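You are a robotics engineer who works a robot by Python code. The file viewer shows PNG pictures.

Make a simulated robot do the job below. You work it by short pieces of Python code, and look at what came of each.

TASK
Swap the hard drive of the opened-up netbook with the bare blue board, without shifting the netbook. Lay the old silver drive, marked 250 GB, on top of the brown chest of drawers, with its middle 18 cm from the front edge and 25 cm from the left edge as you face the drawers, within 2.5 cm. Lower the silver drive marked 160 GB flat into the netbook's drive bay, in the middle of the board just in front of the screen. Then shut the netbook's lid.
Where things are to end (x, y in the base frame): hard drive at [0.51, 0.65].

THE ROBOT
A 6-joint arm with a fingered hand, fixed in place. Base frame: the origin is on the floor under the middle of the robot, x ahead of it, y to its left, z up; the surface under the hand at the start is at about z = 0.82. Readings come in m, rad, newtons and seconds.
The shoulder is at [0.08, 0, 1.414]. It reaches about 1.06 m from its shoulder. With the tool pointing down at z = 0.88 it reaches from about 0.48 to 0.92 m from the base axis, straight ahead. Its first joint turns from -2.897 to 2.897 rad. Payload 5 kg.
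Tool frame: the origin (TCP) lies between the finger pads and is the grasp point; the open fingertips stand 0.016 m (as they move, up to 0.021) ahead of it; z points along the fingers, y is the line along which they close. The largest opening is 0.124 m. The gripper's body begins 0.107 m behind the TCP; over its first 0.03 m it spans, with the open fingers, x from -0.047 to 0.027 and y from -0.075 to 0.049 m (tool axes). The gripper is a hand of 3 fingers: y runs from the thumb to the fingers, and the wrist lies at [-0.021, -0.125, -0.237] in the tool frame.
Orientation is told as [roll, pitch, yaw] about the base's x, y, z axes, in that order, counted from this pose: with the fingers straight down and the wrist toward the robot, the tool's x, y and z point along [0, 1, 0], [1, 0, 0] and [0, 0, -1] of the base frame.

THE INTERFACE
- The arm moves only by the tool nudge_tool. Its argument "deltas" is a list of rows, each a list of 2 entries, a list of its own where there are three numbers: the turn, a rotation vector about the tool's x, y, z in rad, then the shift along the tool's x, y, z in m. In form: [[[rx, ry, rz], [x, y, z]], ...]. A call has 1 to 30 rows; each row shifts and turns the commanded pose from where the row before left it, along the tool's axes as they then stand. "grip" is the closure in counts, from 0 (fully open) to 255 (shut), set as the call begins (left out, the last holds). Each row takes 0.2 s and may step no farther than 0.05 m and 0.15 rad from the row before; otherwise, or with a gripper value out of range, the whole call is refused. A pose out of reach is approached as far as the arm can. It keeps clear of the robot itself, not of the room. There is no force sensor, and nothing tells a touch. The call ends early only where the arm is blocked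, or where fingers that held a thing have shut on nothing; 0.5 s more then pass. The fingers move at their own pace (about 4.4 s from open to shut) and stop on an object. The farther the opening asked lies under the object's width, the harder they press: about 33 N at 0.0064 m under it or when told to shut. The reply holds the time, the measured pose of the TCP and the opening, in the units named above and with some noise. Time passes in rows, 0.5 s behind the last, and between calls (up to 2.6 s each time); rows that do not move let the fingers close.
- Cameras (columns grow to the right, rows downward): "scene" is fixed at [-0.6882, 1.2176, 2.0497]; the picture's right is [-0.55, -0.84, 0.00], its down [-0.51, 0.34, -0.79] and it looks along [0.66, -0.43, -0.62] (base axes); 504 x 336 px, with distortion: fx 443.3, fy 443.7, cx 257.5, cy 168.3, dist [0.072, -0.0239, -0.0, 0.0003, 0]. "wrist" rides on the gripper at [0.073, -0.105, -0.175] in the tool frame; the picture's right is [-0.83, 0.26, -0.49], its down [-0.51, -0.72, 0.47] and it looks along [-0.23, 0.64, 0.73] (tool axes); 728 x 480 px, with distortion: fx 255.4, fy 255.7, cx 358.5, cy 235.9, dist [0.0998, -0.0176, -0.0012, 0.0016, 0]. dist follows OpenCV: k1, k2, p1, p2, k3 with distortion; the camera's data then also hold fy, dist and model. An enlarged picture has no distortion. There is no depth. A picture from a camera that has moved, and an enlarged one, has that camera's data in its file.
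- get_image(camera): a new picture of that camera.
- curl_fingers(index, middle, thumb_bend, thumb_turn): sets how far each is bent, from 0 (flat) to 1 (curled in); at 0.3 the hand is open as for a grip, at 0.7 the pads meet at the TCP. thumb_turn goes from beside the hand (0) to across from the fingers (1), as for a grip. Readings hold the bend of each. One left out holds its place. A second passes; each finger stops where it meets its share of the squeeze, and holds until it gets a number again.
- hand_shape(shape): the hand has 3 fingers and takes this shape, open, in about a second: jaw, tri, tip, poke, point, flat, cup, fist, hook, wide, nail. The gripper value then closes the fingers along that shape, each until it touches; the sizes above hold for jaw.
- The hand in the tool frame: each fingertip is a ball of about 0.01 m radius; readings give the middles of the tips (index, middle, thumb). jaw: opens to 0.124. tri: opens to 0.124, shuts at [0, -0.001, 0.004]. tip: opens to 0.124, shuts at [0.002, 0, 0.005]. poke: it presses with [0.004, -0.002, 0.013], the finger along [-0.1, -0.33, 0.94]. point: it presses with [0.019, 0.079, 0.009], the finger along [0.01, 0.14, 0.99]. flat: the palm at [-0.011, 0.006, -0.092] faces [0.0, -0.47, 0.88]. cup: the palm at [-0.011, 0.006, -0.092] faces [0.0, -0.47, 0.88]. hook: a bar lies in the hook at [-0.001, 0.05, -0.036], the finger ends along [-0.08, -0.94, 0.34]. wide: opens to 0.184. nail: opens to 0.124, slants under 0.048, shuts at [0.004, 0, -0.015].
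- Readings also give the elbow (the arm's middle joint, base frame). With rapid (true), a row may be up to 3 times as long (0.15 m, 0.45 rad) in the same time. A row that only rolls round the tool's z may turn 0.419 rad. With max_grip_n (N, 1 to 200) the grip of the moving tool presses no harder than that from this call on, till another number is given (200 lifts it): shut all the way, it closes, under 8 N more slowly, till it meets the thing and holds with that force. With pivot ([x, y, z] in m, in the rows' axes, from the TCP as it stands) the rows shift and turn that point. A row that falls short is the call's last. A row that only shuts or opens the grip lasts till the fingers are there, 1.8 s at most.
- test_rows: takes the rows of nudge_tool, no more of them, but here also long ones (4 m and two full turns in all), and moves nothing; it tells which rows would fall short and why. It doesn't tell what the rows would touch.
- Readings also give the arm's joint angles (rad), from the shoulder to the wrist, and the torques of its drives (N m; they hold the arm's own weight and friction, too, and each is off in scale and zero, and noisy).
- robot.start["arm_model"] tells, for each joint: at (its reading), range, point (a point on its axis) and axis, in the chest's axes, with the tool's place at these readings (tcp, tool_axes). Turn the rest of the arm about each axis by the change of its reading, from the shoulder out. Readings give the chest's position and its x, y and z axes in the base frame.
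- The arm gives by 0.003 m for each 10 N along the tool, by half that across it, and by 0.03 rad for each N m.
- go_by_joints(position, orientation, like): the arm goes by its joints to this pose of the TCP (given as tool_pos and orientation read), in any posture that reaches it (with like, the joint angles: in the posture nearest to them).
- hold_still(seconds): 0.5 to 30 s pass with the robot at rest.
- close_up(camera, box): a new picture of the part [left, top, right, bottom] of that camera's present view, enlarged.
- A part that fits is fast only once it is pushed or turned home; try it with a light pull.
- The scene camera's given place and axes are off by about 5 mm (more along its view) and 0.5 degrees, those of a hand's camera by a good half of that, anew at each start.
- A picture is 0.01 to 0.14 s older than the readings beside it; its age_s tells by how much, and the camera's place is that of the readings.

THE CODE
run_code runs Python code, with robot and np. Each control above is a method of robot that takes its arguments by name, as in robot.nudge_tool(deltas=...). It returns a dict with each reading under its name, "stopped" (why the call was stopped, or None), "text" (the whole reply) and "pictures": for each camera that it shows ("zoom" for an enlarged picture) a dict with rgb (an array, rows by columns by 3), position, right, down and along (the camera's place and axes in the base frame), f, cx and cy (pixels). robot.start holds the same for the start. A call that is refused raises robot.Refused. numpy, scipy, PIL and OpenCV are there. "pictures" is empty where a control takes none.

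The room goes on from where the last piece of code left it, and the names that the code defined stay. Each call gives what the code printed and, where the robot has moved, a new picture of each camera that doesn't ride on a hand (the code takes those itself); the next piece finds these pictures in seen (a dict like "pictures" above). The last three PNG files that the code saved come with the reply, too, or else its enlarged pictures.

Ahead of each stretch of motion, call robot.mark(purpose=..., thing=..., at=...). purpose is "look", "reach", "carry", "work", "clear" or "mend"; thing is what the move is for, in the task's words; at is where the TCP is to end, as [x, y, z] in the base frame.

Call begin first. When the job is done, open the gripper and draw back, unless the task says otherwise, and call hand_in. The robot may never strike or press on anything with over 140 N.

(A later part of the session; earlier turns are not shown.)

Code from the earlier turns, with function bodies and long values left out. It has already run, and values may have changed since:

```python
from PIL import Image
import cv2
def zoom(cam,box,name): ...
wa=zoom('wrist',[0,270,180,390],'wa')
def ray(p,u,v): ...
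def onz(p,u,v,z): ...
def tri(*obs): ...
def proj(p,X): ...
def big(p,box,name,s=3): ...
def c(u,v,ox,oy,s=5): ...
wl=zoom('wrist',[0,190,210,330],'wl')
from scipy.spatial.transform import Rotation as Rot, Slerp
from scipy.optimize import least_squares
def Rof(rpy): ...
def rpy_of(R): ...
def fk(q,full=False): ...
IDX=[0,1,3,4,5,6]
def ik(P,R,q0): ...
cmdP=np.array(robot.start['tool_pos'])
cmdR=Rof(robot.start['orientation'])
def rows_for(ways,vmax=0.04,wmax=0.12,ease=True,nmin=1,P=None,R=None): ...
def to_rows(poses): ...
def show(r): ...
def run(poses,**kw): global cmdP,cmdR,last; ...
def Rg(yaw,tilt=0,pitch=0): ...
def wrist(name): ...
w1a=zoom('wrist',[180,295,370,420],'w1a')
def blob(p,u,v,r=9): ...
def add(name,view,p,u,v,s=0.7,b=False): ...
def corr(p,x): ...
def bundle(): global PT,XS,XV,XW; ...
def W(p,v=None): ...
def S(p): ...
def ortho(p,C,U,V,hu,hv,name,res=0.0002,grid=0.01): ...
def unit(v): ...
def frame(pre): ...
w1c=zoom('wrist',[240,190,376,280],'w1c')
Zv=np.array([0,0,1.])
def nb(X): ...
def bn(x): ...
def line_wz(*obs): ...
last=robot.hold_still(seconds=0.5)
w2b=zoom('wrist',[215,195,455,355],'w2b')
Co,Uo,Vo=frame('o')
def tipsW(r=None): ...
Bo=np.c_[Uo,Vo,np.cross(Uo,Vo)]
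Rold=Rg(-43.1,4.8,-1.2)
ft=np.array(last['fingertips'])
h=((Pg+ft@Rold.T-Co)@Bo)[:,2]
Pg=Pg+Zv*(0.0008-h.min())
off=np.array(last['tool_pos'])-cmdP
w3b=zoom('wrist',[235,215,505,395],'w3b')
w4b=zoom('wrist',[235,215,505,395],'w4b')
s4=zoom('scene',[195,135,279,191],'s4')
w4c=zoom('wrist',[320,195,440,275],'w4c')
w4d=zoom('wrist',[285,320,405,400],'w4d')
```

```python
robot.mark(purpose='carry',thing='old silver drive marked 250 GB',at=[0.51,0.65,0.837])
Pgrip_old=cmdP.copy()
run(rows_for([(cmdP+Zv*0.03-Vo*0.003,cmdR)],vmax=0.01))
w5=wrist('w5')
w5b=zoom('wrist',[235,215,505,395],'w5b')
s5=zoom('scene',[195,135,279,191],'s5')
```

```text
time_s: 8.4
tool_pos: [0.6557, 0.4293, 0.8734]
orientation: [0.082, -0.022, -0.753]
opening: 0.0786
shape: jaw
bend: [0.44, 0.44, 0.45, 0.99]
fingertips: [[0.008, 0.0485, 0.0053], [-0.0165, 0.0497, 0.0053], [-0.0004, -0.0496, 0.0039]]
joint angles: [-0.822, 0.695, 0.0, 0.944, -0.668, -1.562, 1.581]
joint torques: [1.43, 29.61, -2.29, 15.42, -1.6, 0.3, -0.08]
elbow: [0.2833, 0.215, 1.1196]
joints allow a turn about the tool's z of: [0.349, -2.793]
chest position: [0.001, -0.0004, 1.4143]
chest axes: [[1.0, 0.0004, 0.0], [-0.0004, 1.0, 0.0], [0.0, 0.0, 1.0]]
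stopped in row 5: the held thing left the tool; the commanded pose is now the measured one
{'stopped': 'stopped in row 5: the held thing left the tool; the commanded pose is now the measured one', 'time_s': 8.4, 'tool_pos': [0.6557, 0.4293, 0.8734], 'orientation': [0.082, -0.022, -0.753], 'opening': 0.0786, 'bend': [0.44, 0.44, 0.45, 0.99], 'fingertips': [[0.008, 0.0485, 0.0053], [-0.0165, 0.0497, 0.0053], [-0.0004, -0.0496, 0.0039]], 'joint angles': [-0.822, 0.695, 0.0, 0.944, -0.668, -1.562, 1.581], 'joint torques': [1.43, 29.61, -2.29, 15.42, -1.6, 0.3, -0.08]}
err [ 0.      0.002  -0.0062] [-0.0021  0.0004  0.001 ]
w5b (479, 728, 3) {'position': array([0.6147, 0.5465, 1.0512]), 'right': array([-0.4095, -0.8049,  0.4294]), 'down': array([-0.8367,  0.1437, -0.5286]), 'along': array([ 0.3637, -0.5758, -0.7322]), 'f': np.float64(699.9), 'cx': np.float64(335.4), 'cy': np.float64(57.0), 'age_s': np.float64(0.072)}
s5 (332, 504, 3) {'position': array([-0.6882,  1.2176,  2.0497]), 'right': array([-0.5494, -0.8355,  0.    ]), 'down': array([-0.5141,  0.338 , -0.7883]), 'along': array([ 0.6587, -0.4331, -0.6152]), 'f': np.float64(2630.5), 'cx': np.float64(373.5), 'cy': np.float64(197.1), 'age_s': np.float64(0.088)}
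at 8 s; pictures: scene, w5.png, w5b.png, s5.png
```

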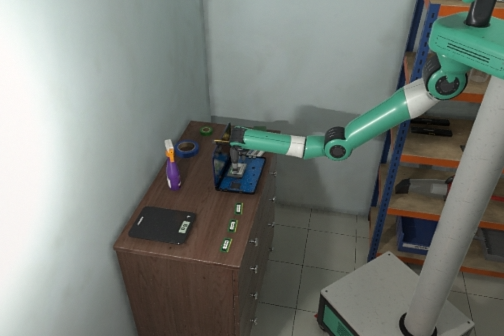

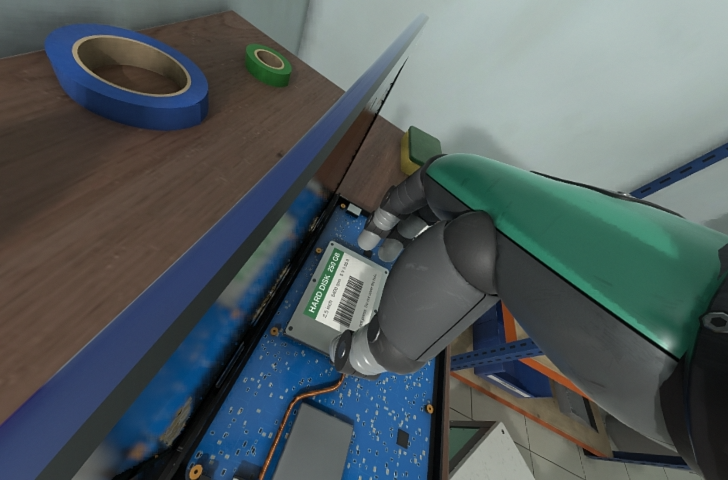

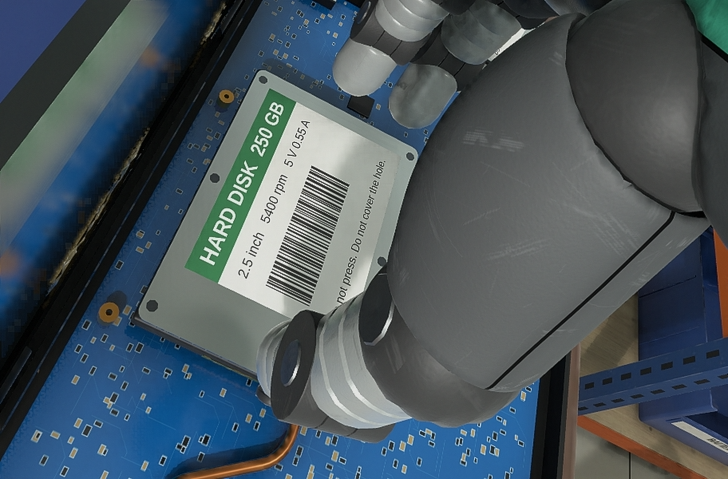

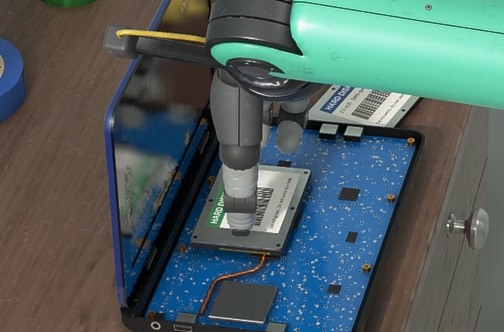

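```python
cmdP=np.array(last['tool_pos']);cmdR=Rof(last['orientation'])
MOD={'TL':(-.045,.0315),'TM':(0,.0315),'TR':(.045,.0315),'BL':(-.045,-.0315),'BM':(0,-.0315),'BR':(.045,-.0315)}
def drive_pose(obs,C0,B0):
    def f(x):
        B=Rot.from_rotvec(x[3:]).as_matrix()@B0
        return np.concatenate([proj(p,C0+x[:3]+B@np.r_[MOD[k],0])[0]-uv for p,k,uv in obs])
    s=least_squares(f,np.zeros(6),x_scale=.001);B=Rot.from_rotvec(s.x[3:]).as_matrix()@B0
    print('drive',C0+s.x[:3],'yaw',np.degrees(np.arctan2(B[1,0],B[0,0])),'slopes deg',np.degrees(B[2,:2]),'res',np.abs(s.fun).max())
    return C0+s.x[:3],B
obs=[(W(w5b),k,blob(w5b,*a)) for k,a in {'TL':(152,305),'TM':(214.5,178),'TR':(262.5,79.5),'BR':(410,156)}.items()]
Co2,Bo2=drive_pose(obs,Co,Bo)
for n in ['k1','k2']: print(n,proj(W(w5b),PT[n])[0])
print('lid top front edge',line_wz((W(w1c,1),200,308),(W(w2b,2),150,260),(W(w5b),60,133),(W(wl,0),300,110)))
s5b=zoom('scene',[205,135,269,178],'s5b')
im=cv2.resize(s5['rgb'][20:280,80:340],None,fx=4,fy=4,interpolation=cv2.INTER_CUBIC)
for X in list(tipsW())+[W(w5)['position']]:
    uv=(proj(S(s5),X)[0]-[80,20]+.5)*4;d=(X-s5['position'])@s5['along']
    cv2.circle(im,tuple(uv.astype(int)),int(4*s5['f']*.009/d),(255,0,0),1)
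for n in ['k1','k2','k3']: cv2.circle(im,tuple(((proj(S(s5),PT[n])[0]-[80,20]+.5)*4).astype(int)),2,(255,0,0),-1)
Image.fromarray(im).save('b1.png')
w5c=zoom('wrist',[320,195,440,275],'w5c')
```

```text
drive [0.659  0.4315 0.8451] yaw -45.01766873398349 slopes deg [ 0.197  -2.4622] res 0.09224562526964064
k1 [110.6631 317.5311]
k2 [228.733   99.8056]
lid top front edge (array([0.0563, 1.0163]), array([ 0.0003, -0.0005,  0.0004, -0.0002]))
s5b (332, 504, 3) {'position': array([-0.6882,  1.2176,  2.0497]), 'right': array([-0.5494, -0.8355,  0.    ]), 'down': array([-0.5141,  0.338 , -0.7883]), 'along': array([ 0.6587, -0.4331, -0.6152]), 'f': np.float64(3426.6), 'cx': np.float64(410.0), 'cy': np.float64(256.8), 'age_s': np.float64(0.088)}
w5c (479, 728, 3) {'position': array([0.6147, 0.5465, 1.0512]), 'right': array([-0.4095, -0.8049,  0.4294]), 'down': array([-0.8367,  0.1437, -0.5286]), 'along': array([ 0.3637, -0.5758, -0.7322]), 'f': np.float64(1535.4), 'cx': np.float64(237.1), 'cy': np.float64(244.7), 'age_s': np.float64(0.072)}
at 8 s; pictures: s5b.png, b1.png, w5c.png
```

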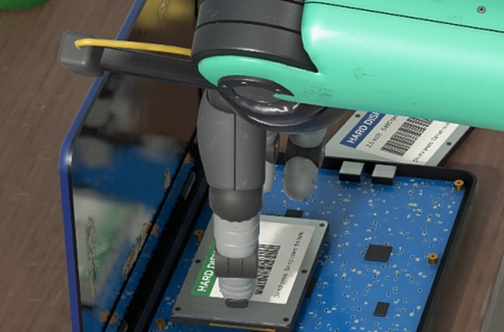

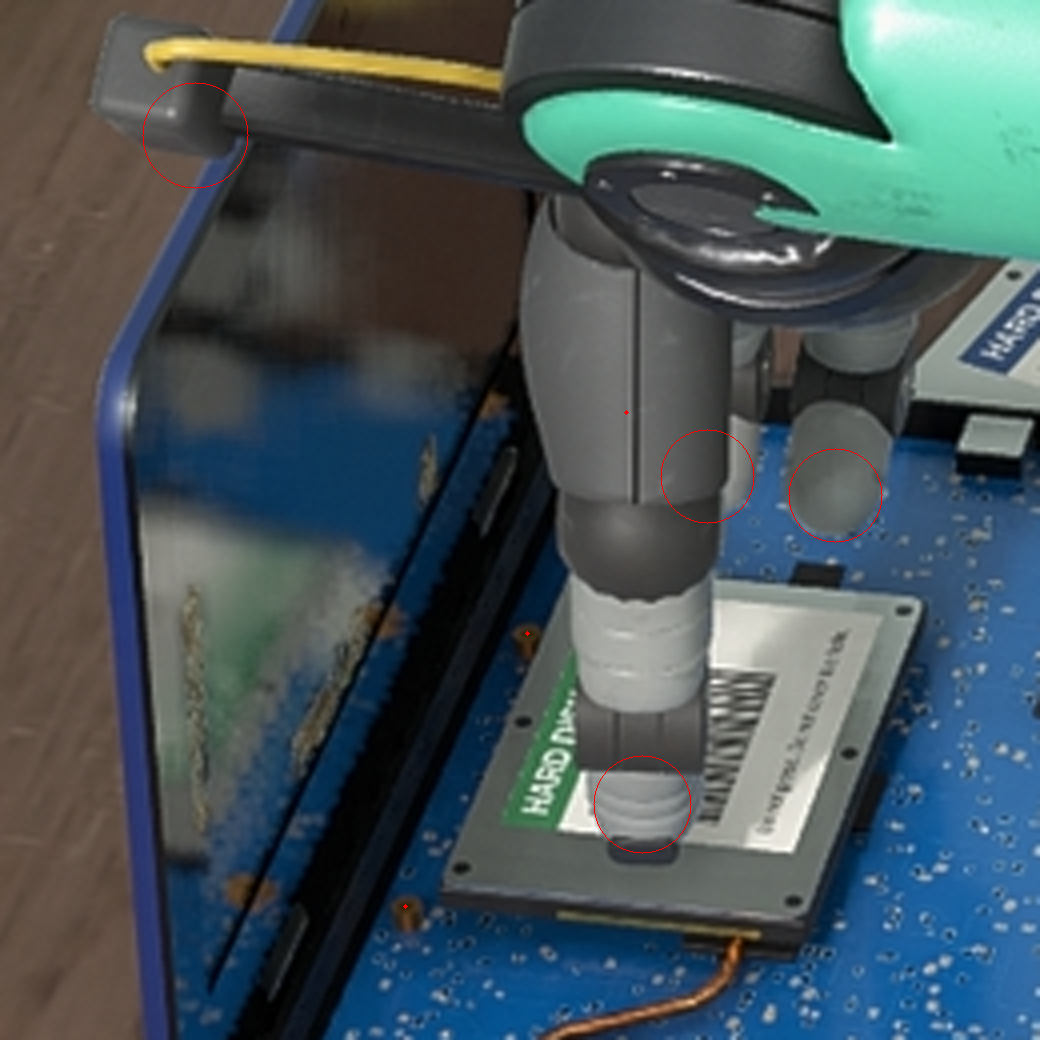

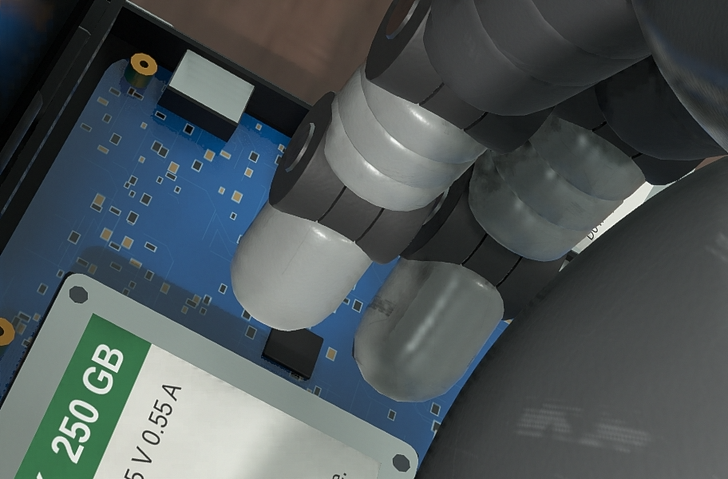

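```python
Rold=Rg(-41.0,5.5,-1.0)
robot.mark(purpose='mend',thing='old silver drive marked 250 GB',at=[0.657,0.430,0.847])
Cg=Co2+np.array([-.0005,-.0005,0])
Pg=Cg-Bo2[:,1]*0.001+Bo2[:,0]*0.0003
run(rows_for([(np.r_[Pg[:2],0.865],Rold)],vmax=0.01,nmin=4),grip=33)
print((tipsW()-Co2)@Bo2)
run(rows_for([(np.r_[Pg[:2],0.8465],Rold)],vmax=0.008))
print((tipsW()-Co2)@Bo2)
w6b=zoom('wrist',[235,215,505,395],'w6b');print(nb(W(w6b)['position']))
s6=zoom('scene',[195,135,279,191],'s6')
w6c=zoom('wrist',[320,195,440,275],'w6c')
for n in ['k1','k2']: print(n,proj(W(w6b),PT[n])[0])
```

```text
{'stopped': None, 'time_s': 9.6, 'tool_pos': [0.6571, 0.4291, 0.8651], 'orientation': [0.091, -0.02, -0.714], 'opening': 0.1068, 'bend': [0.35, 0.35, 0.35, 0.98], 'fingertips': [[0.0077, 0.0636, 0.0043], [-0.0157, 0.064, 0.0053], [-0.0011, -0.065, 0.0042]], 'joint angles': [-0.817, 0.675, 0.0, 0.953, -0.665, -1.52, 1.56], 'joint torques': [1.29, 29.43, -2.08, 16.46, -1.61, 0.51, -0.04]}
err [-0.0009 -0.0009  0.0001] [-0.0055  0.0013  0.0032]
[[ 0.0633  0.0088  0.0179]
 [ 0.0654 -0.0141  0.0138]
 [-0.0643 -0.009   0.0143]]
{'stopped': None, 'time_s': 10.9, 'tool_pos': [0.6586, 0.4309, 0.8486], 'orientation': [0.091, -0.018, -0.714], 'opening': 0.107, 'bend': [0.35, 0.35, 0.36, 0.98], 'fingertips': [[0.0077, 0.0636, 0.0043], [-0.0157, 0.064, 0.0053], [-0.0011, -0.065, 0.0035]], 'joint angles': [-0.815, 0.682, 0.0, 0.899, -0.663, -1.48, 1.588], 'joint torques': [0.74, 27.22, -2.22, 14.13, -1.06, 0.37, -0.09]}
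err [0.0006 0.0009 0.0021] [-0.0042  0.0028  0.0032]
[[ 0.063   0.0119  0.0014]
 [ 0.0651 -0.0111 -0.0027]
 [-0.0646 -0.0061 -0.0012]]
w6b (479, 728, 3) {'position': array([0.612 , 0.5443, 1.0293]), 'right': array([-0.3801, -0.8262,  0.4159]), 'down': array([-0.8389,  0.1185, -0.5312]), 'along': array([ 0.3895, -0.5508, -0.7382]), 'f': np.float64(699.9), 'cx': np.float64(335.4), 'cy': np.float64(57.0), 'age_s': np.float64(0.097)}
[-0.1165  0.0475  1.0279]
s6 (332, 504, 3) {'position': array([-0.6882,  1.2176,  2.0497]), 'right': array([-0.5494, -0.8355,  0.    ]), 'down': array([-0.5141,  0.338 , -0.7883]), 'along': array([ 0.6587, -0.4331, -0.6152]), 'f': np.float64(2630.5), 'cx': np.float64(373.5), 'cy': np.float64(197.1), 'age_s': np.float64(0.08)}
w6c (479, 728, 3) {'position': array([0.612 , 0.5443, 1.0293]), 'right': array([-0.3801, -0.8262,  0.4159]), 'down': array([-0.8389,  0.1185, -0.5312]), 'along': array([ 0.3895, -0.5508, -0.7382]), 'f': np.float64(1535.4), 'cx': np.float64(237.1), 'cy': np.float64(244.7), 'age_s': np.float64(0.097)}
k1 [134.9424 294.2276]
k2 [263.7523  72.0913]
at 11 s; pictures: scene, w6b.png, s6.png, w6c.png
```

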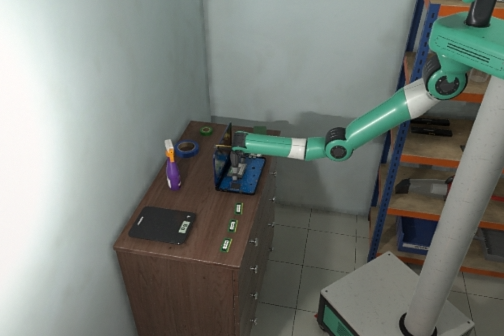

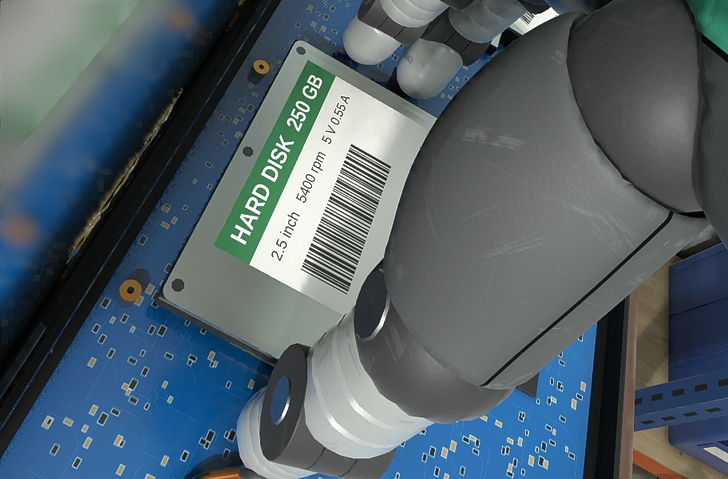

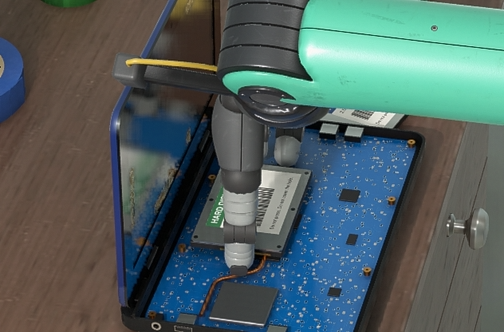

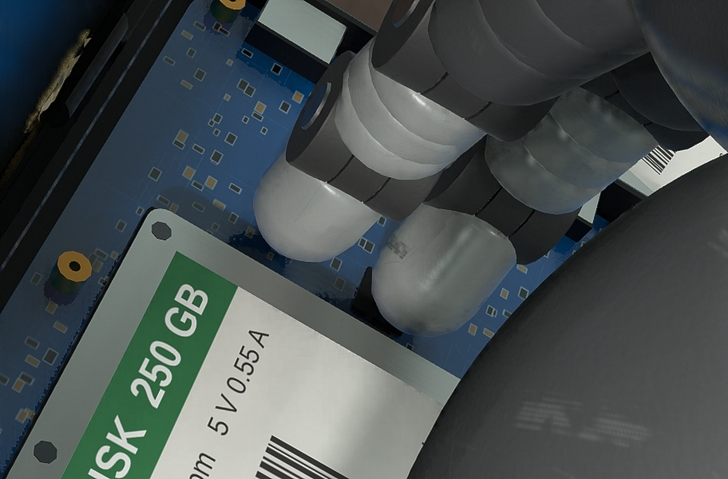

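```python
def jac(q,X):
    P,R=fk(q);l=R.T@(X-P);J=np.zeros((3,6))
    for j,i in enumerate(IDX):
        qq=np.array(q,float);qq[i]+=1e-5;p,r=fk(qq);J[:,j]=(p+r@l-X)/1e-5
    return J
for X in tipsW(): print(-jac(last['joint angles'],X).T@[0,0,5])
run([(cmdP+Zv*0.0003,cmdR)],grip=90,max_grip_n=8)
print((tipsW()-Co2)@Bo2)
w7b=zoom('wrist',[235,215,505,395],'w7b');print(nb(W(w7b)['position']))
s7=zoom('scene',[195,135,279,191],'s7')
w7c=zoom('wrist',[320,195,440,275],'w7c')
for n in ['k1','k2']: print(n,proj(W(w7b),PT[n])[0])
```

```text
[ 0.0011 -3.6046 -2.1432  0.9449 -0.2433 -0.0914]
[ 0.0013 -3.4886 -2.0272  0.9523 -0.1518 -0.0195]
[-0.0012 -3.5359 -2.0745  0.3022 -0.1856 -0.1133]
{'stopped': None, 'time_s': 12.0, 'tool_pos': [0.6587, 0.4322, 0.8512], 'orientation': [0.098, -0.014, -0.712], 'opening': 0.0941, 'bend': [0.42, 0.4, 0.39, 0.99], 'fingertips': [[0.0086, 0.0527, 0.0051], [-0.0152, 0.0566, 0.005], [-0.0004, -0.0586, 0.0032]], 'joint angles': [-0.815, 0.684, 0.0, 0.902, -0.66, -1.482, 1.587], 'joint torques': [2.35, 24.91, -2.15, 12.55, -1.42, -0.11, -0.14]}
err [0.0007 0.0022 0.0044] [0.0037 0.0012 0.0053]
[[ 0.0512  0.0131  0.003 ]
 [ 0.0569 -0.0101 -0.0002]
 [-0.0591 -0.0042  0.0021]]
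w7b (479, 728, 3) {'position': array([0.6117, 0.5436, 1.0312]), 'right': array([-0.3781, -0.8274,  0.4153]), 'down': array([-0.8406,  0.1187, -0.5286]), 'along': array([ 0.388 , -0.549 , -0.7403]), 'f': np.float64(699.9), 'cx': np.float64(335.4), 'cy': np.float64(57.0), 'age_s': np.float64(0.066)}
[-0.1162  0.0468  1.0298]
s7 (332, 504, 3) {'position': array([-0.6882,  1.2176,  2.0497]), 'right': array([-0.5494, -0.8355,  0.    ]), 'down': array([-0.5141,  0.338 , -0.7883]), 'along': array([ 0.6587, -0.4331, -0.6152]), 'f': np.float64(2630.5), 'cx': np.float64(373.5), 'cy': np.float64(197.1), 'age_s': np.float64(0.082)}
w7c (479, 728, 3) {'position': array([0.6117, 0.5436, 1.0312]), 'right': array([-0.3781, -0.8274,  0.4153]), 'down': array([-0.8406,  0.1187, -0.5286]), 'along': array([ 0.388 , -0.549 , -0.7403]), 'f': np.float64(1535.4), 'cx': np.float64(237.1), 'cy': np.float64(244.7), 'age_s': np.float64(0.066)}
k1 [131.7752 293.4196]
k2 [261.0689  72.4722]
at 12 s; pictures: scene, w7b.png, s7.png, w7c.png
```

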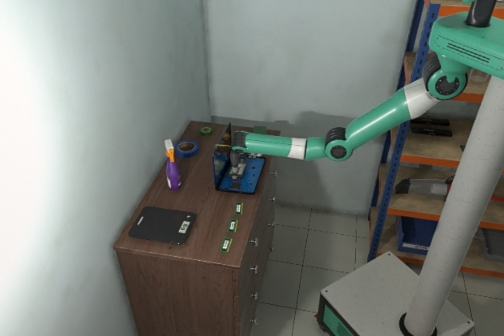

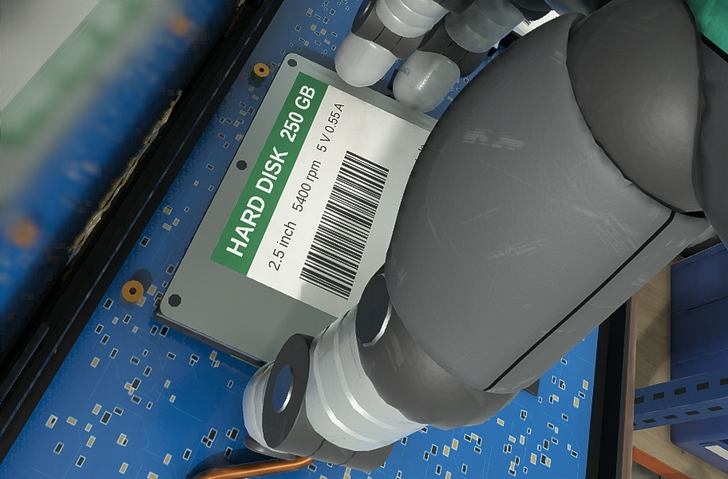

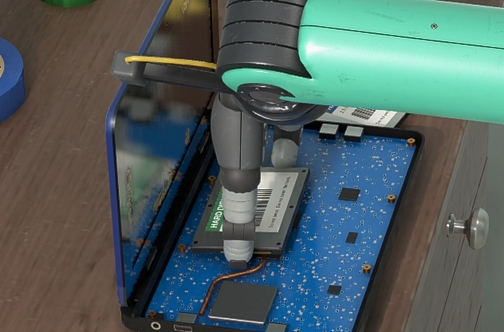

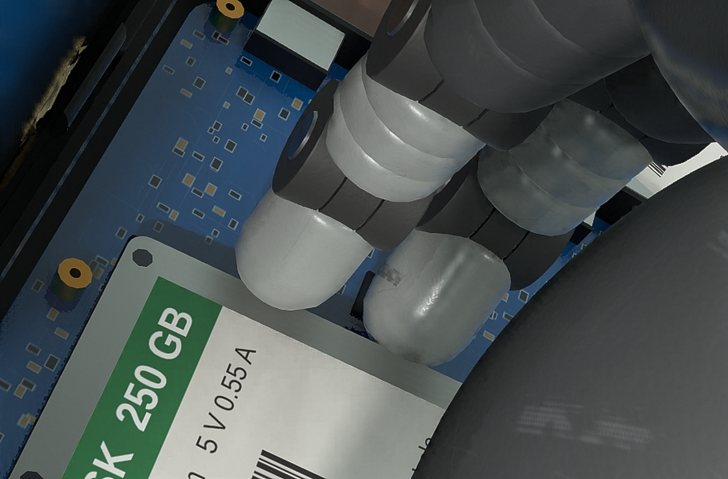

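```python
obs=[(W(w7b),k,blob(w7b,*a)) for k,a in {'TL':(174,300.5),'TM':(241.5,165),'TR':(292,62.5)}.items()]
for p,k,a in obs: print(k,(onz(p,*a,0.8437)-Co2)@Bo2)
print('k',(onz(W(w7b),132.5,291,.8374)-PT['k1'])@Bo2,(onz(W(w7b),261,70,.8374)-PT['k2'])@Bo2)
w7d=zoom('wrist',[285,320,405,400],'w7d')
im=np.hstack([cv2.resize(s['rgb'][120:300,180:330],None,fx=3.5,fy=3.5,interpolation=cv2.INTER_CUBIC) for s in (s4,s6,s7)]);Image.fromarray(im).save('b1.png')
```

```text
TL [-0.0494  0.0297  0.0001]
TM [-0.0048  0.0306 -0.    ]
TR [ 0.0398  0.0314 -0.0001]
k [ 0.0006  0.0001 -0.    ] [ 0.0009  0.0004 -0.    ]
w7d (479, 728, 3) {'position': array([0.6117, 0.5436, 1.0312]), 'right': array([-0.3781, -0.8274,  0.4153]), 'down': array([-0.8406,  0.1187, -0.5286]), 'along': array([ 0.388 , -0.549 , -0.7403]), 'f': np.float64(1572.5), 'cx': np.float64(445.5), 'cy': np.float64(-503.6), 'age_s': np.float64(0.066)}
at 12 s; pictures: w7d.png, b1.png
```

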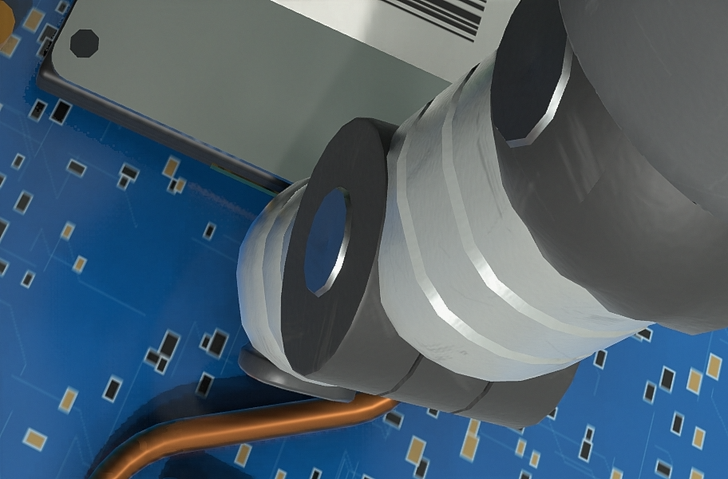

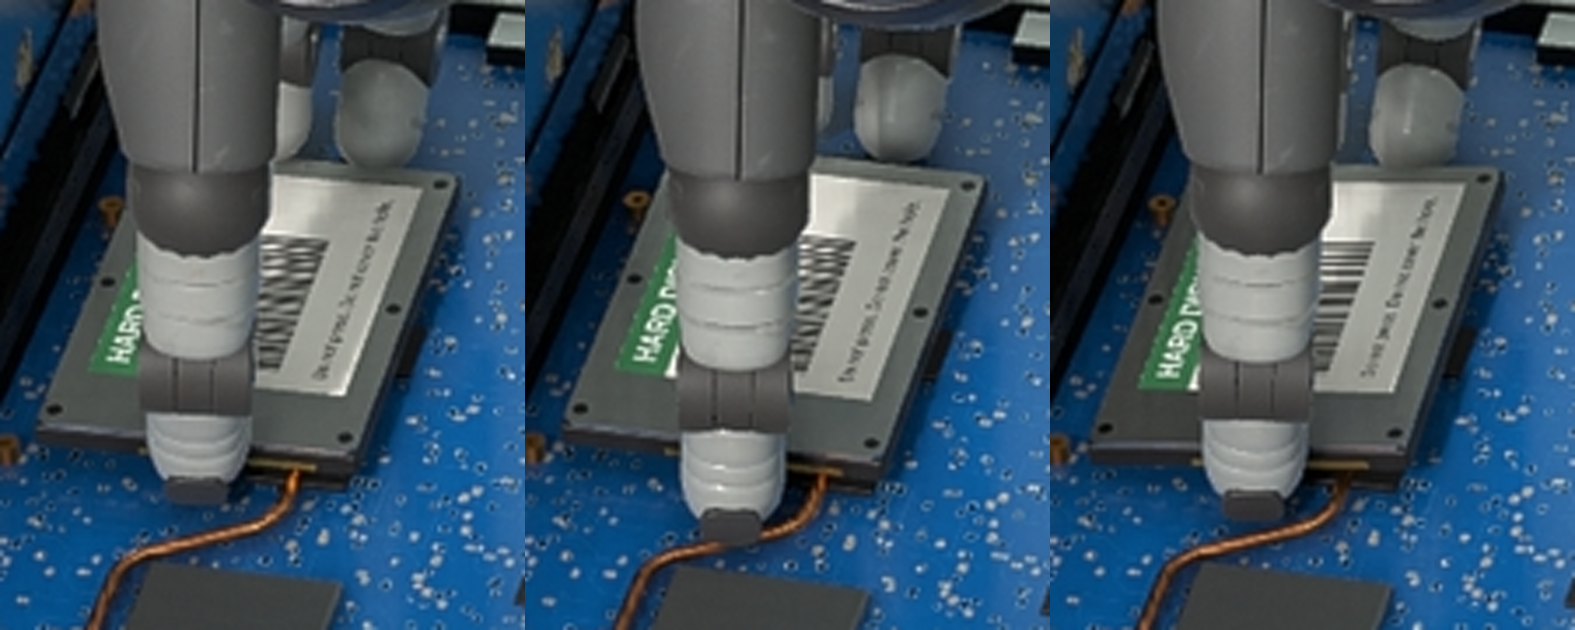

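```python
def cc(u,v,i): return ((u-525*i+.5)/3.5-.5+180,(v+.5)/3.5-.5+120)
obs7=obs+[(S(s7),k,cc(*a,2)) for k,a in {'TL':(1105,428),'TM':(1155,299),'BL':(1395,433),'BM':(1440,303),'BR':(1484,178)}.items()]
C7,B7=drive_pose(obs7,Co2,Bo2);print((C7-Co2)@Bo2);print((tipsW()-C7)@B7)
obs4=[(W(w4b),k,blob(w4b,*a)) for k,a in {'TL':(179,290.5),'TM':(242,156),'TR':(290,53.5)}.items()]+[(S(s4),k,cc(*a,0)) for k,a in {'TL':(54,409),'TM':(107,282),'BL':(345,437),'BM':(393,309),'BR':(440,184)}.items()]
C4,B4=drive_pose(obs4,Co2,Bo2);print((C4-Co2)@Bo2)
t4=Co+np.array([[ 0.0554,0.0097,0.0032],[ 0.058,-0.0151,-0.0001],[-0.0549,0.002,0.0006]])@Bo.T;print((t4-C4)@B4)
obs6=[(W(w6b),k,blob(w6b,*a)) for k,a in {'TL':(177,285),'TM':(247.5,151.5),'TR':(301,51)}.items()]+[(S(s6),k,cc(*a,1)) for k,a in {'TL':(580,409),'TM':(635,279),'BL':(871,443),'BM':(920,312),'BR':(968,185)}.items()]
C6,B6=drive_pose(obs6,Co2,Bo2);print((C6-Co2)@Bo2)
```

```text
drive [0.6563 0.4329 0.8454] yaw -43.912358965933215 slopes deg [ 0.1786 -7.2723] res 0.2984602806801604
[-0.0029 -0.0009  0.0003]
[[ 0.0544  0.0127  0.0038]
 [ 0.0596 -0.0103 -0.0014]
 [-0.0563 -0.0023  0.0017]]
drive [0.6575 0.4318 0.8455] yaw -45.00643733247387 slopes deg [-0.2622 -3.1804] res 0.6477762891858276
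[-0.0014 -0.0008  0.0004]
[[ 0.0565  0.0102  0.0039]
 [ 0.0599 -0.0145  0.0004]
 [-0.0535 -0.0011  0.0006]]
drive [0.6589 0.4313 0.8442] yaw -44.93975572532495 slopes deg [ 1.3754 -1.608 ] res 1.688279401420857
[ 0.0001 -0.0001 -0.0009]
at 12 s; pictures: none, as the robot has not moved
```

```python
last=robot.curl_fingers(index=0.40,middle=0.48,thumb_bend=0.48);show(last);print((tipsW()-Co2)@Bo2)
s8=zoom('scene',[195,135,279,191],'s8')
robot.mark(purpose='carry',thing='old silver drive marked 250 GB',at=[0.51,0.65,0.837])
run(rows_for([(cmdP+Zv*0.016,cmdR)],vmax=0.005))
print((tipsW()-Co2)@Bo2)
w9b=zoom('wrist',[235,215,505,395],'w9b')
s9=zoom('scene',[195,135,279,191],'s9')
im=np.hstack([cv2.resize(s['rgb'][120:300,180:330],None,fx=3.5,fy=3.5,interpolation=cv2.INTER_CUBIC) for s in (s7,s8,s9)]);Image.fromarray(im).save('b1.png')
```

```text
{'stopped': None, 'time_s': 13.2, 'tool_pos': [0.6586, 0.4317, 0.8508], 'orientation': [0.096, -0.014, -0.712], 'opening': 0.0997, 'bend': [0.4, 0.4, 0.39, 0.99], 'fingertips': [[0.0092, 0.056, 0.0052], [-0.0161, 0.056, 0.0055], [-0.0004, -0.0586, 0.0032]], 'joint angles': [-0.815, 0.682, 0.0, 0.902, -0.66, -1.482, 1.587], 'joint torques': [2.0, 25.78, -2.12, 13.51, -1.4, 0.24, -0.09]}
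[[ 0.0547  0.0135  0.0026]
 [ 0.0566 -0.0114 -0.0012]
 [-0.0588 -0.0046  0.0017]]
s8 (332, 504, 3) {'position': array([-0.6882,  1.2176,  2.0497]), 'right': array([-0.5494, -0.8355,  0.    ]), 'down': array([-0.5141,  0.338 , -0.7883]), 'along': array([ 0.6587, -0.4331, -0.6152]), 'f': np.float64(2630.5), 'cx': np.float64(373.5), 'cy': np.float64(197.1), 'age_s': np.float64(0.084)}
{'stopped': None, 'time_s': 14.7, 'tool_pos': [0.6605, 0.4317, 0.8623], 'orientation': [0.093, -0.022, -0.713], 'opening': 0.089, 'bend': [0.4, 0.43, 0.42, 0.99], 'fingertips': [[0.0092, 0.056, 0.0052], [-0.016, 0.051, 0.0047], [0.001, -0.047, 0.0054]], 'joint angles': [-0.819, 0.681, 0.0, 0.942, -0.665, -1.515, 1.566], 'joint torques': [0.6, 29.34, -1.89, 15.59, -1.64, 0.28, -0.01]}
err [ 0.0025  0.0017 -0.0005] [-0.0053 -0.0015  0.0042]
[[ 0.0562  0.0143  0.0146]
 [ 0.053  -0.011   0.0116]
 [-0.0459 -0.0012  0.011 ]]
w9b (479, 728, 3) {'position': array([0.6123, 0.5448, 1.0425]), 'right': array([-0.3805, -0.8243,  0.4193]), 'down': array([-0.839 ,  0.117 , -0.5313]), 'along': array([ 0.3889, -0.5539, -0.7362]), 'f': np.float64(699.9), 'cx': np.float64(335.4), 'cy': np.float64(57.0), 'age_s': np.float64(0.071)}
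s9 (332, 504, 3) {'position': array([-0.6882,  1.2176,  2.0497]), 'right': array([-0.5494, -0.8355,  0.    ]), 'down': array([-0.5141,  0.338 , -0.7883]), 'along': array([ 0.6587, -0.4331, -0.6152]), 'f': np.float64(2630.5), 'cx': np.float64(373.5), 'cy': np.float64(197.1), 'age_s': np.float64(0.087)}
at 15 s; pictures: scene, w9b.png, s9.png, b1.png
```

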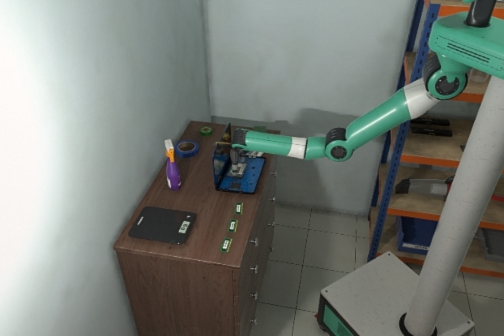

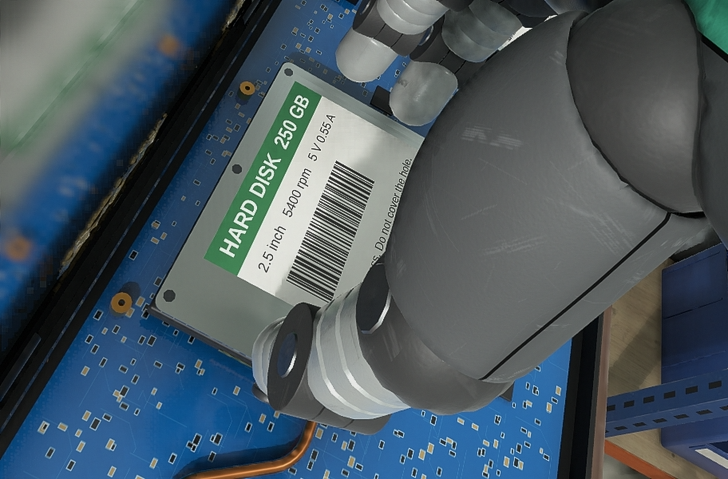

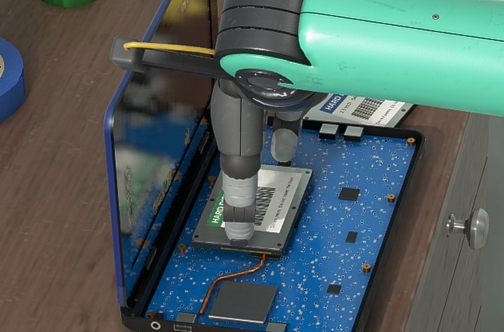

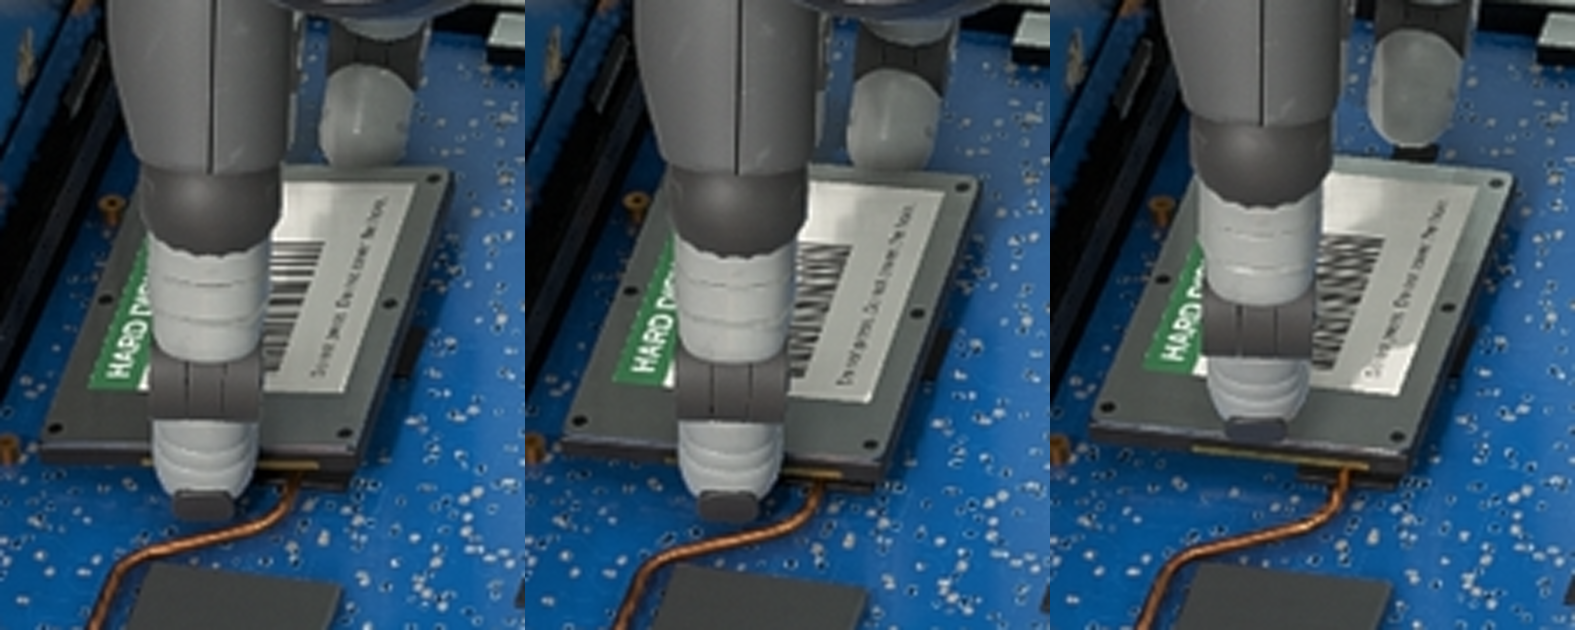

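```python
obs9=[(W(w9b),k,blob(w9b,*a)) for k,a in {'TL':(169,296),'TM':(236.5,169),'TR':(288,71)}.items()]+[(S(s9),k,cc(*a,2)) for k,a in {'TL':(1107,407),'TM':(1163,278),'BL':(1397,436),'BM':(1448,307),'BR':(1496,183)}.items()]
C9,B9=drive_pose(obs9,Co2,Bo2);print((C9-Co2)@Bo2)
w9=wrist('w9')
w9e=zoom('wrist',[200,320,440,480],'w9e')
ortho(W(w9e),C9-B9[:,2]*0.0065-B9[:,0]*.06,B9[:,0],B9[:,1],.04,.04,'o1',res=0.0001)
ortho(W(w1a,1),C9-B9[:,2]*0.0095+B9[:,0]*.06,B9[:,0],B9[:,1],.04,.04,'o2',res=0.0001)
# board height by matching its texture between two wrist views
for name,cen,pa,pb in [('left',(-.068,.018),W(w1a,1),W(w9e)),('right',(.08,.015),W(w1a,1),W(wa,0))]:
    sc_=[]
    for h in np.arange(.004,.018,.001):
        Cc=C9+B9@[cen[0],cen[1],-h]
        a=ortho(pa,Cc,B9[:,0],B9[:,1],.011,.014,'/tmp/a',grid=0).astype(np.float32).mean(2);b=ortho(pb,Cc,B9[:,0],B9[:,1],.011,.014,'/tmp/b',grid=0).astype(np.float32).mean(2)
        (dx,dy),rsp=cv2.phaseCorrelate(a,b);sc_.append((round(h,4),round(dx*.2,2),round(dy*.2,2)))
    print(name,np.array(sc_).tolist())
```

```text
drive [0.6593 0.4299 0.8442] yaw -45.334070322983564 slopes deg [ 0.4285 -2.7578] res 1.1067692047726894
[ 0.0013 -0.0008 -0.0009]
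w9e (479, 728, 3) {'position': array([0.6123, 0.5448, 1.0425]), 'right': array([-0.3805, -0.8243,  0.4193]), 'down': array([-0.839 ,  0.117 , -0.5313]), 'along': array([ 0.3889, -0.5539, -0.7362]), 'f': np.float64(799.8), 'cx': np.float64(478.0), 'cy': np.float64(-242.9), 'age_s': np.float64(0.071)}
left [[0.004, 0.3, -2.52], [0.005, 0.43, -2.31], [0.006, 0.7, -2.12], [0.007, 0.86, -1.95], [0.008, 1.09, -1.64], [0.009, 1.29, -1.44], [0.01, 1.48, -1.28], [0.011, 1.66, -1.05], [0.012, 1.86, -0.89], [0.013, 2.06, -0.7], [0.014, 2.24, -0.52], [0.015, 2.45, -0.31], [0.016, 2.62, -0.17], [0.017, 2.85, -0.0]]
right [[0.004, 0.04, -0.02], [0.005, 0.0, -0.09], [0.006, 0.01, -0.07], [0.007, -0.45, -0.09], [0.008, 0.39, 0.45], [0.009, 0.16, 0.24], [0.01, -0.27, -0.14], [0.011, 0.22, -0.5], [0.012, -0.03, 0.04], [0.013, -0.12, 0.0], [0.014, 0.11, 0.03], [0.015, -0.05, -0.05], [0.016, -0.01, -0.08], [0.017, -0.12, -0.14]]
at 15 s; pictures: o2.png, a.png, b.png
```

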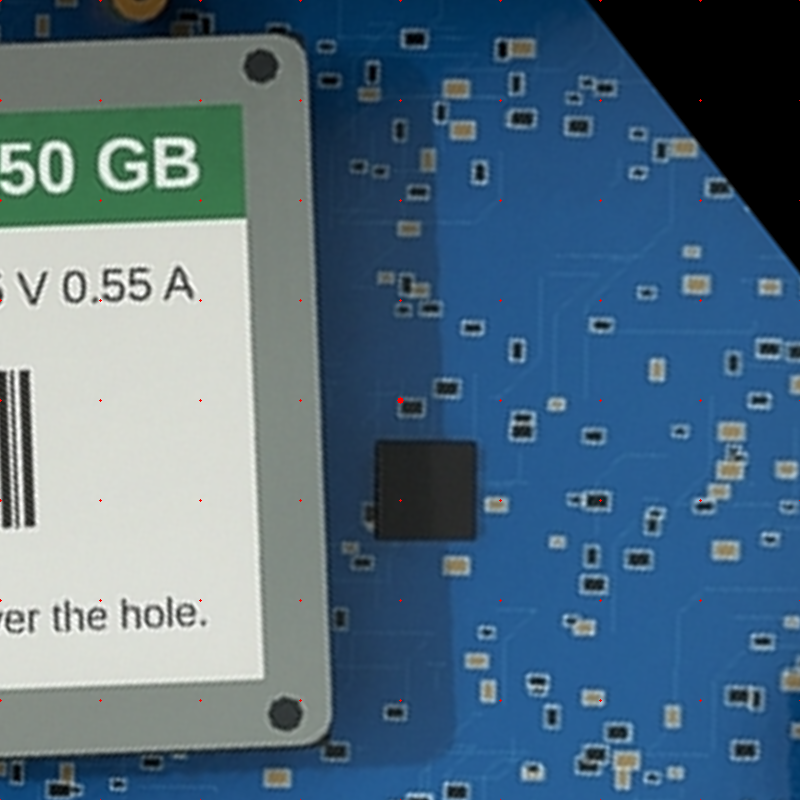

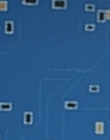

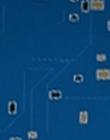

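View /workdir/runs/start0/o1.png

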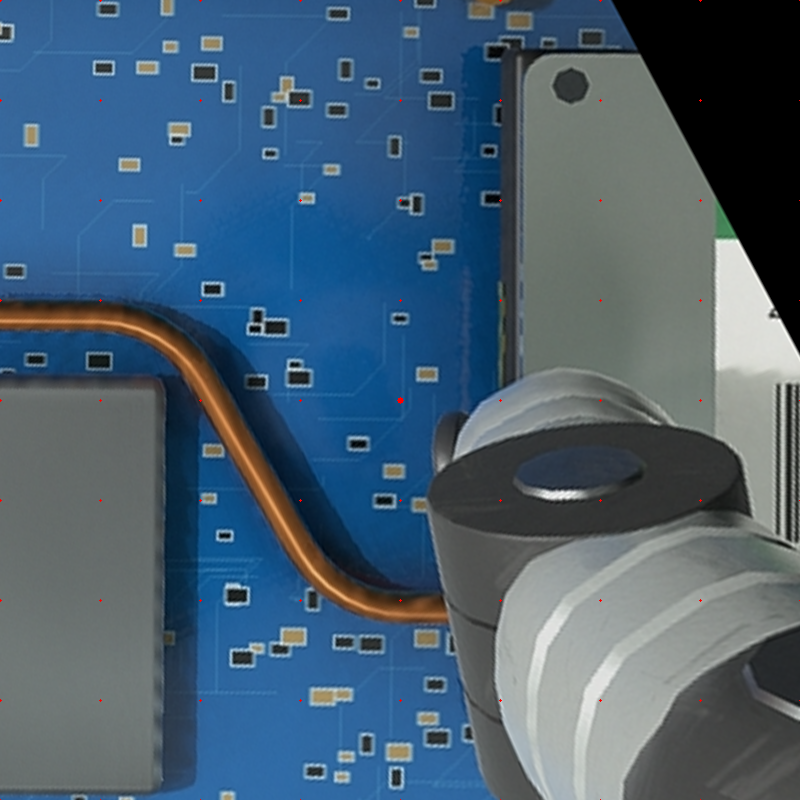

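```python
robot.mark(purpose='mend',thing='old silver drive marked 250 GB',at=[0.668,0.439,0.845])
Rold=Rg(-39.3,5.5,-0.5)
def pose_for_thumb(R,th,C,B,uw,z):
    P=C+B@np.r_[uw,0]-R@np.array(th);P[2]=z;return P
run(rows_for([(pose_for_thumb(Rold,[-.0005,-.0625,.004],C9,B9,[-.0612,.0055],0.8635),Rold)],vmax=0.008,nmin=3),grip=40,max_grip_n=8)
print((tipsW()-C9)@B9)
Pg=pose_for_thumb(Rold,last['fingertips'][2],C9,B9,[-.0612,.0055],0.8462)
run(rows_for([(Pg,Rold)],vmax=0.007))
print((tipsW()-C9)@B9)
w10b=zoom('wrist',[235,215,505,395],'w10b');print(nb(W(w10b)['position']))
s10=zoom('scene',[195,135,279,191],'s10')
im=np.hstack([cv2.resize(s['rgb'][120:300,180:330],None,fx=3.5,fy=3.5,interpolation=cv2.INTER_CUBIC) for s in (s6,s9,s10)]);Image.fromarray(im).save('b1.png')
```

```text
{'stopped': None, 'time_s': 15.9, 'tool_pos': [0.6674, 0.436, 0.863], 'orientation': [0.09, -0.012, -0.688], 'opening': 0.1041, 'bend': [0.36, 0.36, 0.37, 0.98], 'fingertips': [[0.0091, 0.0615, 0.005], [-0.0166, 0.0618, 0.0052], [0.0, -0.0628, 0.0045]], 'joint angles': [-0.81, 0.712, 0.0, 0.89, -0.653, -1.478, 1.55], 'joint torques': [0.69, 29.29, -2.29, 16.32, -1.67, 0.46, 0.03]}
err [-0.0012 -0.0018 -0.0005] [-0.0067  0.0012 -0.0013]
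[[ 0.0617  0.0251  0.0162]
 [ 0.0647 -0.0002  0.0124]
 [-0.061   0.0033  0.0142]]
{'stopped': None, 'time_s': 17.3, 'tool_pos': [0.6686, 0.4369, 0.8483], 'orientation': [0.093, -0.003, -0.687], 'opening': 0.1042, 'bend': [0.36, 0.36, 0.37, 0.98], 'fingertips': [[0.0091, 0.0615, 0.005], [-0.0166, 0.0618, 0.0052], [0.0002, -0.0628, 0.0031]], 'joint angles': [-0.806, 0.717, 0.0, 0.84, -0.648, -1.438, 1.574], 'joint torques': [0.57, 26.74, -2.1, 14.03, -0.96, 0.56, -0.1]}
err [ 0.0002 -0.0003  0.0021] [ 0.0013  0.0063 -0.0003]
[[ 0.0618  0.0274  0.001 ]
 [ 0.0647  0.0021 -0.0028]
 [-0.0609  0.0054  0.0016]]
w10b (479, 728, 3) {'position': array([0.6205, 0.5489, 1.0302]), 'right': array([-0.3531, -0.8388,  0.4145]), 'down': array([-0.8479,  0.0995, -0.5207]), 'along': array([ 0.3955, -0.5353, -0.7463]), 'f': np.float64(699.9), 'cx': np.float64(335.4), 'cy': np.float64(57.0), 'age_s': np.float64(0.076)}
[-0.1139  0.0568  1.0288]
s10 (332, 504, 3) {'position': array([-0.6882,  1.2176,  2.0497]), 'right': array([-0.5494, -0.8355,  0.    ]), 'down': array([-0.5141,  0.338 , -0.7883]), 'along': array([ 0.6587, -0.4331, -0.6152]), 'f': np.float64(2630.5), 'cx': np.float64(373.5), 'cy': np.float64(197.1), 'age_s': np.float64(0.093)}
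at 17 s; pictures: scene, w10b.png, s10.png, b1.png
```

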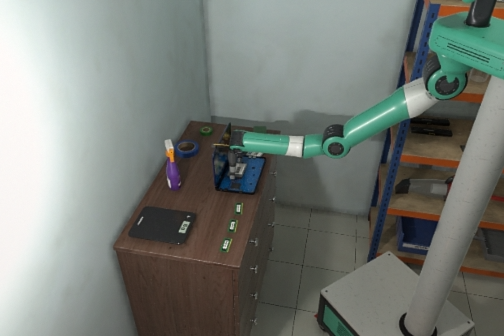

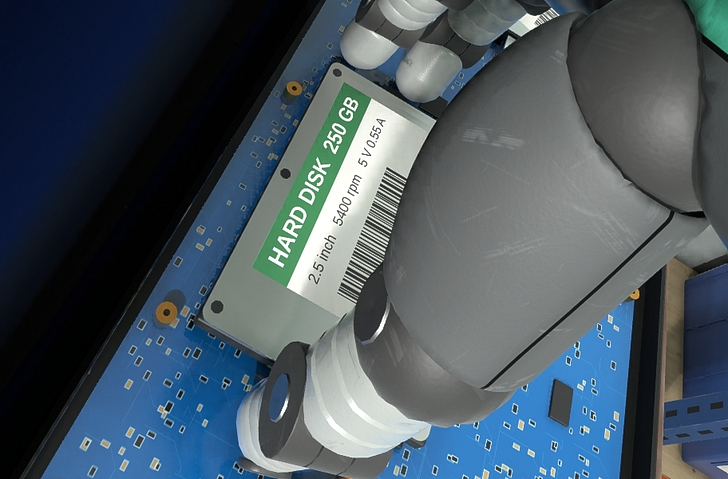

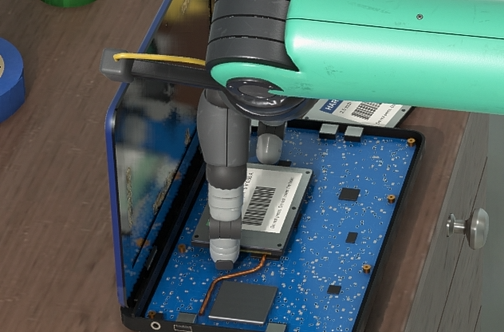

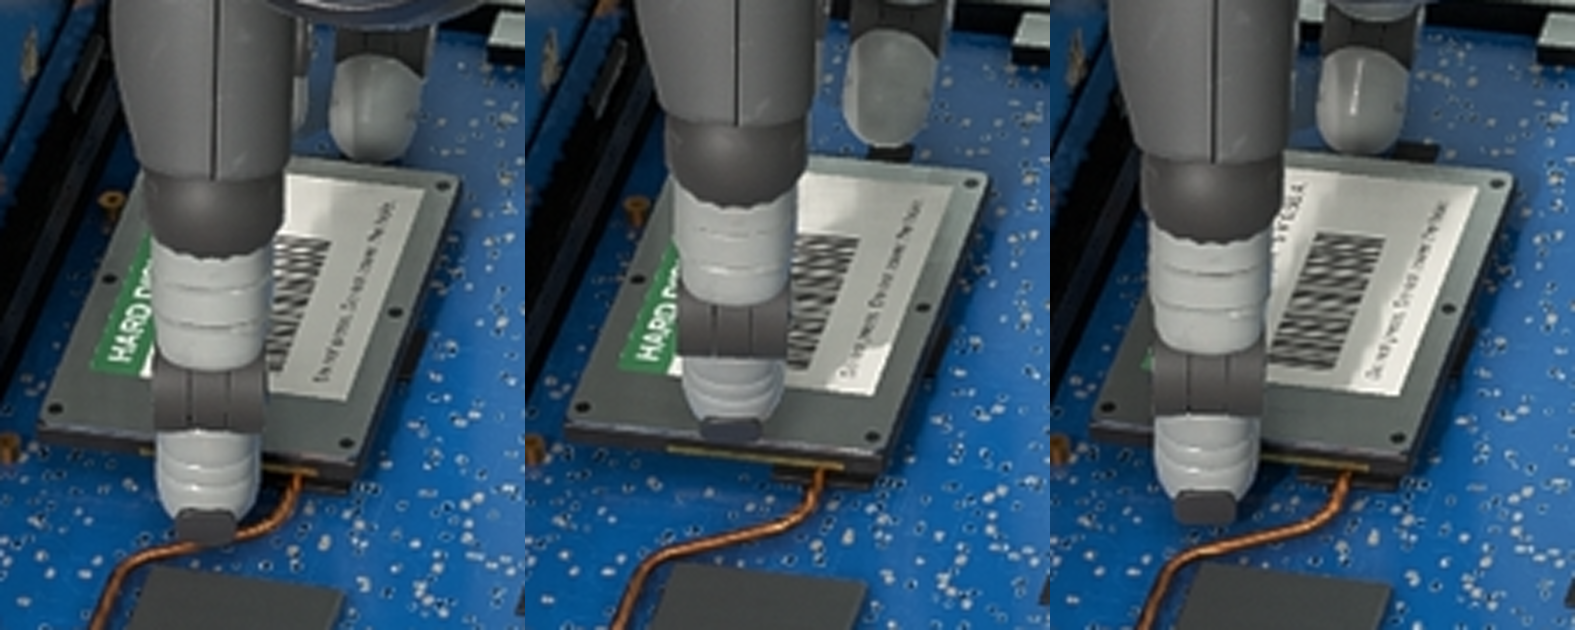

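```python
obs10=[(W(w10b),k,blob(w10b,*a)) for k,a in {'TL':(217,307),'TM':(285.5,173.5),'TR':(337,73)}.items()]+[(S(s10),k,cc(*a,2)) for k,a in {'TL':(1107,407),'BL':(1397,438),'BM':(1449,309),'BR':(1496,183)}.items()]
C10,B10=drive_pose(obs10,Co2,Bo2);print((C10-C9)@B9)
print([(k,proj(p,C10+B10@np.r_[MOD[k],0])[0]-a) for p,k,a in obs10])
w10d=zoom('wrist',[285,335,405,415],'w10d');w10c=zoom('wrist',[320,195,440,275],'w10c')
def over(p,cam,crop=None,s=1,R=.009,g=0.7):
    im=(255*(p['rgb']/255.)**g).astype(np.uint8);o=np.zeros(2)
    if crop: im=im[crop[1]:crop[3],crop[0]:crop[2]];o=np.array(crop[:2])
    im=cv2.resize(im,None,fx=s,fy=s,interpolation=cv2.INTER_CUBIC)
    for X in tipsW():
        uv=(proj(cam(p),X)[0]-o+.5)*s;d=(X-p['position'])@p['along']
        cv2.circle(im,tuple(uv.astype(int)),int(s*p['f']*R/d),(255,0,0),1);cv2.circle(im,tuple(uv.astype(int)),2,(255,0,0),-1)
    return im
acc=np.mean([robot.close_up(camera='scene',box=[195,135,279,191])['pictures']['zoom']['rgb'] for i in range(3)],0);s10m=dict(s10,rgb=acc.astype(np.uint8))
Image.fromarray(over(w10d,W,s=1.5)).save('b1.png');Image.fromarray(over(w10c,W,s=1.5)).save('b2.png');Image.fromarray(over(s10m,S,(175,120,325,290),7)).save('b3.png')
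```

```text
drive [0.6579 0.4303 0.8452] yaw -45.366860819742094 slopes deg [ 0.4117 -2.2697] res 0.5934496310177906
[-0.0012 -0.0008  0.001 ]
[('TL', array([ 0.3068, -0.1943])), ('TM', array([0.1003, 0.2299])), ('TR', array([0.0126, 0.0944])), ('TL', array([-0.3113,  0.1783])), ('BL', array([-0.0139,  0.2982])), ('BM', array([-0.5934, -0.1294])), ('BR', array([-0.2413, -0.1168]))]
w10d (479, 728, 3) {'position': array([0.6205, 0.5489, 1.0302]), 'right': array([-0.3531, -0.8388,  0.4145]), 'down': array([-0.8479,  0.0995, -0.5207]), 'along': array([ 0.3955, -0.5353, -0.7463]), 'f': np.float64(1578.7), 'cx': np.float64(445.8), 'cy': np.float64(-592.6), 'age_s': np.float64(0.076)}
w10c (479, 728, 3) {'position': array([0.6205, 0.5489, 1.0302]), 'right': array([-0.3531, -0.8388,  0.4145]), 'down': array([-0.8479,  0.0995, -0.5207]), 'along': array([ 0.3955, -0.5353, -0.7463]), 'f': np.float64(1535.4), 'cx': np.float64(237.1), 'cy': np.float64(244.7), 'age_s': np.float64(0.076)}
at 17 s; pictures: b1.png, b2.png, b3.png
```

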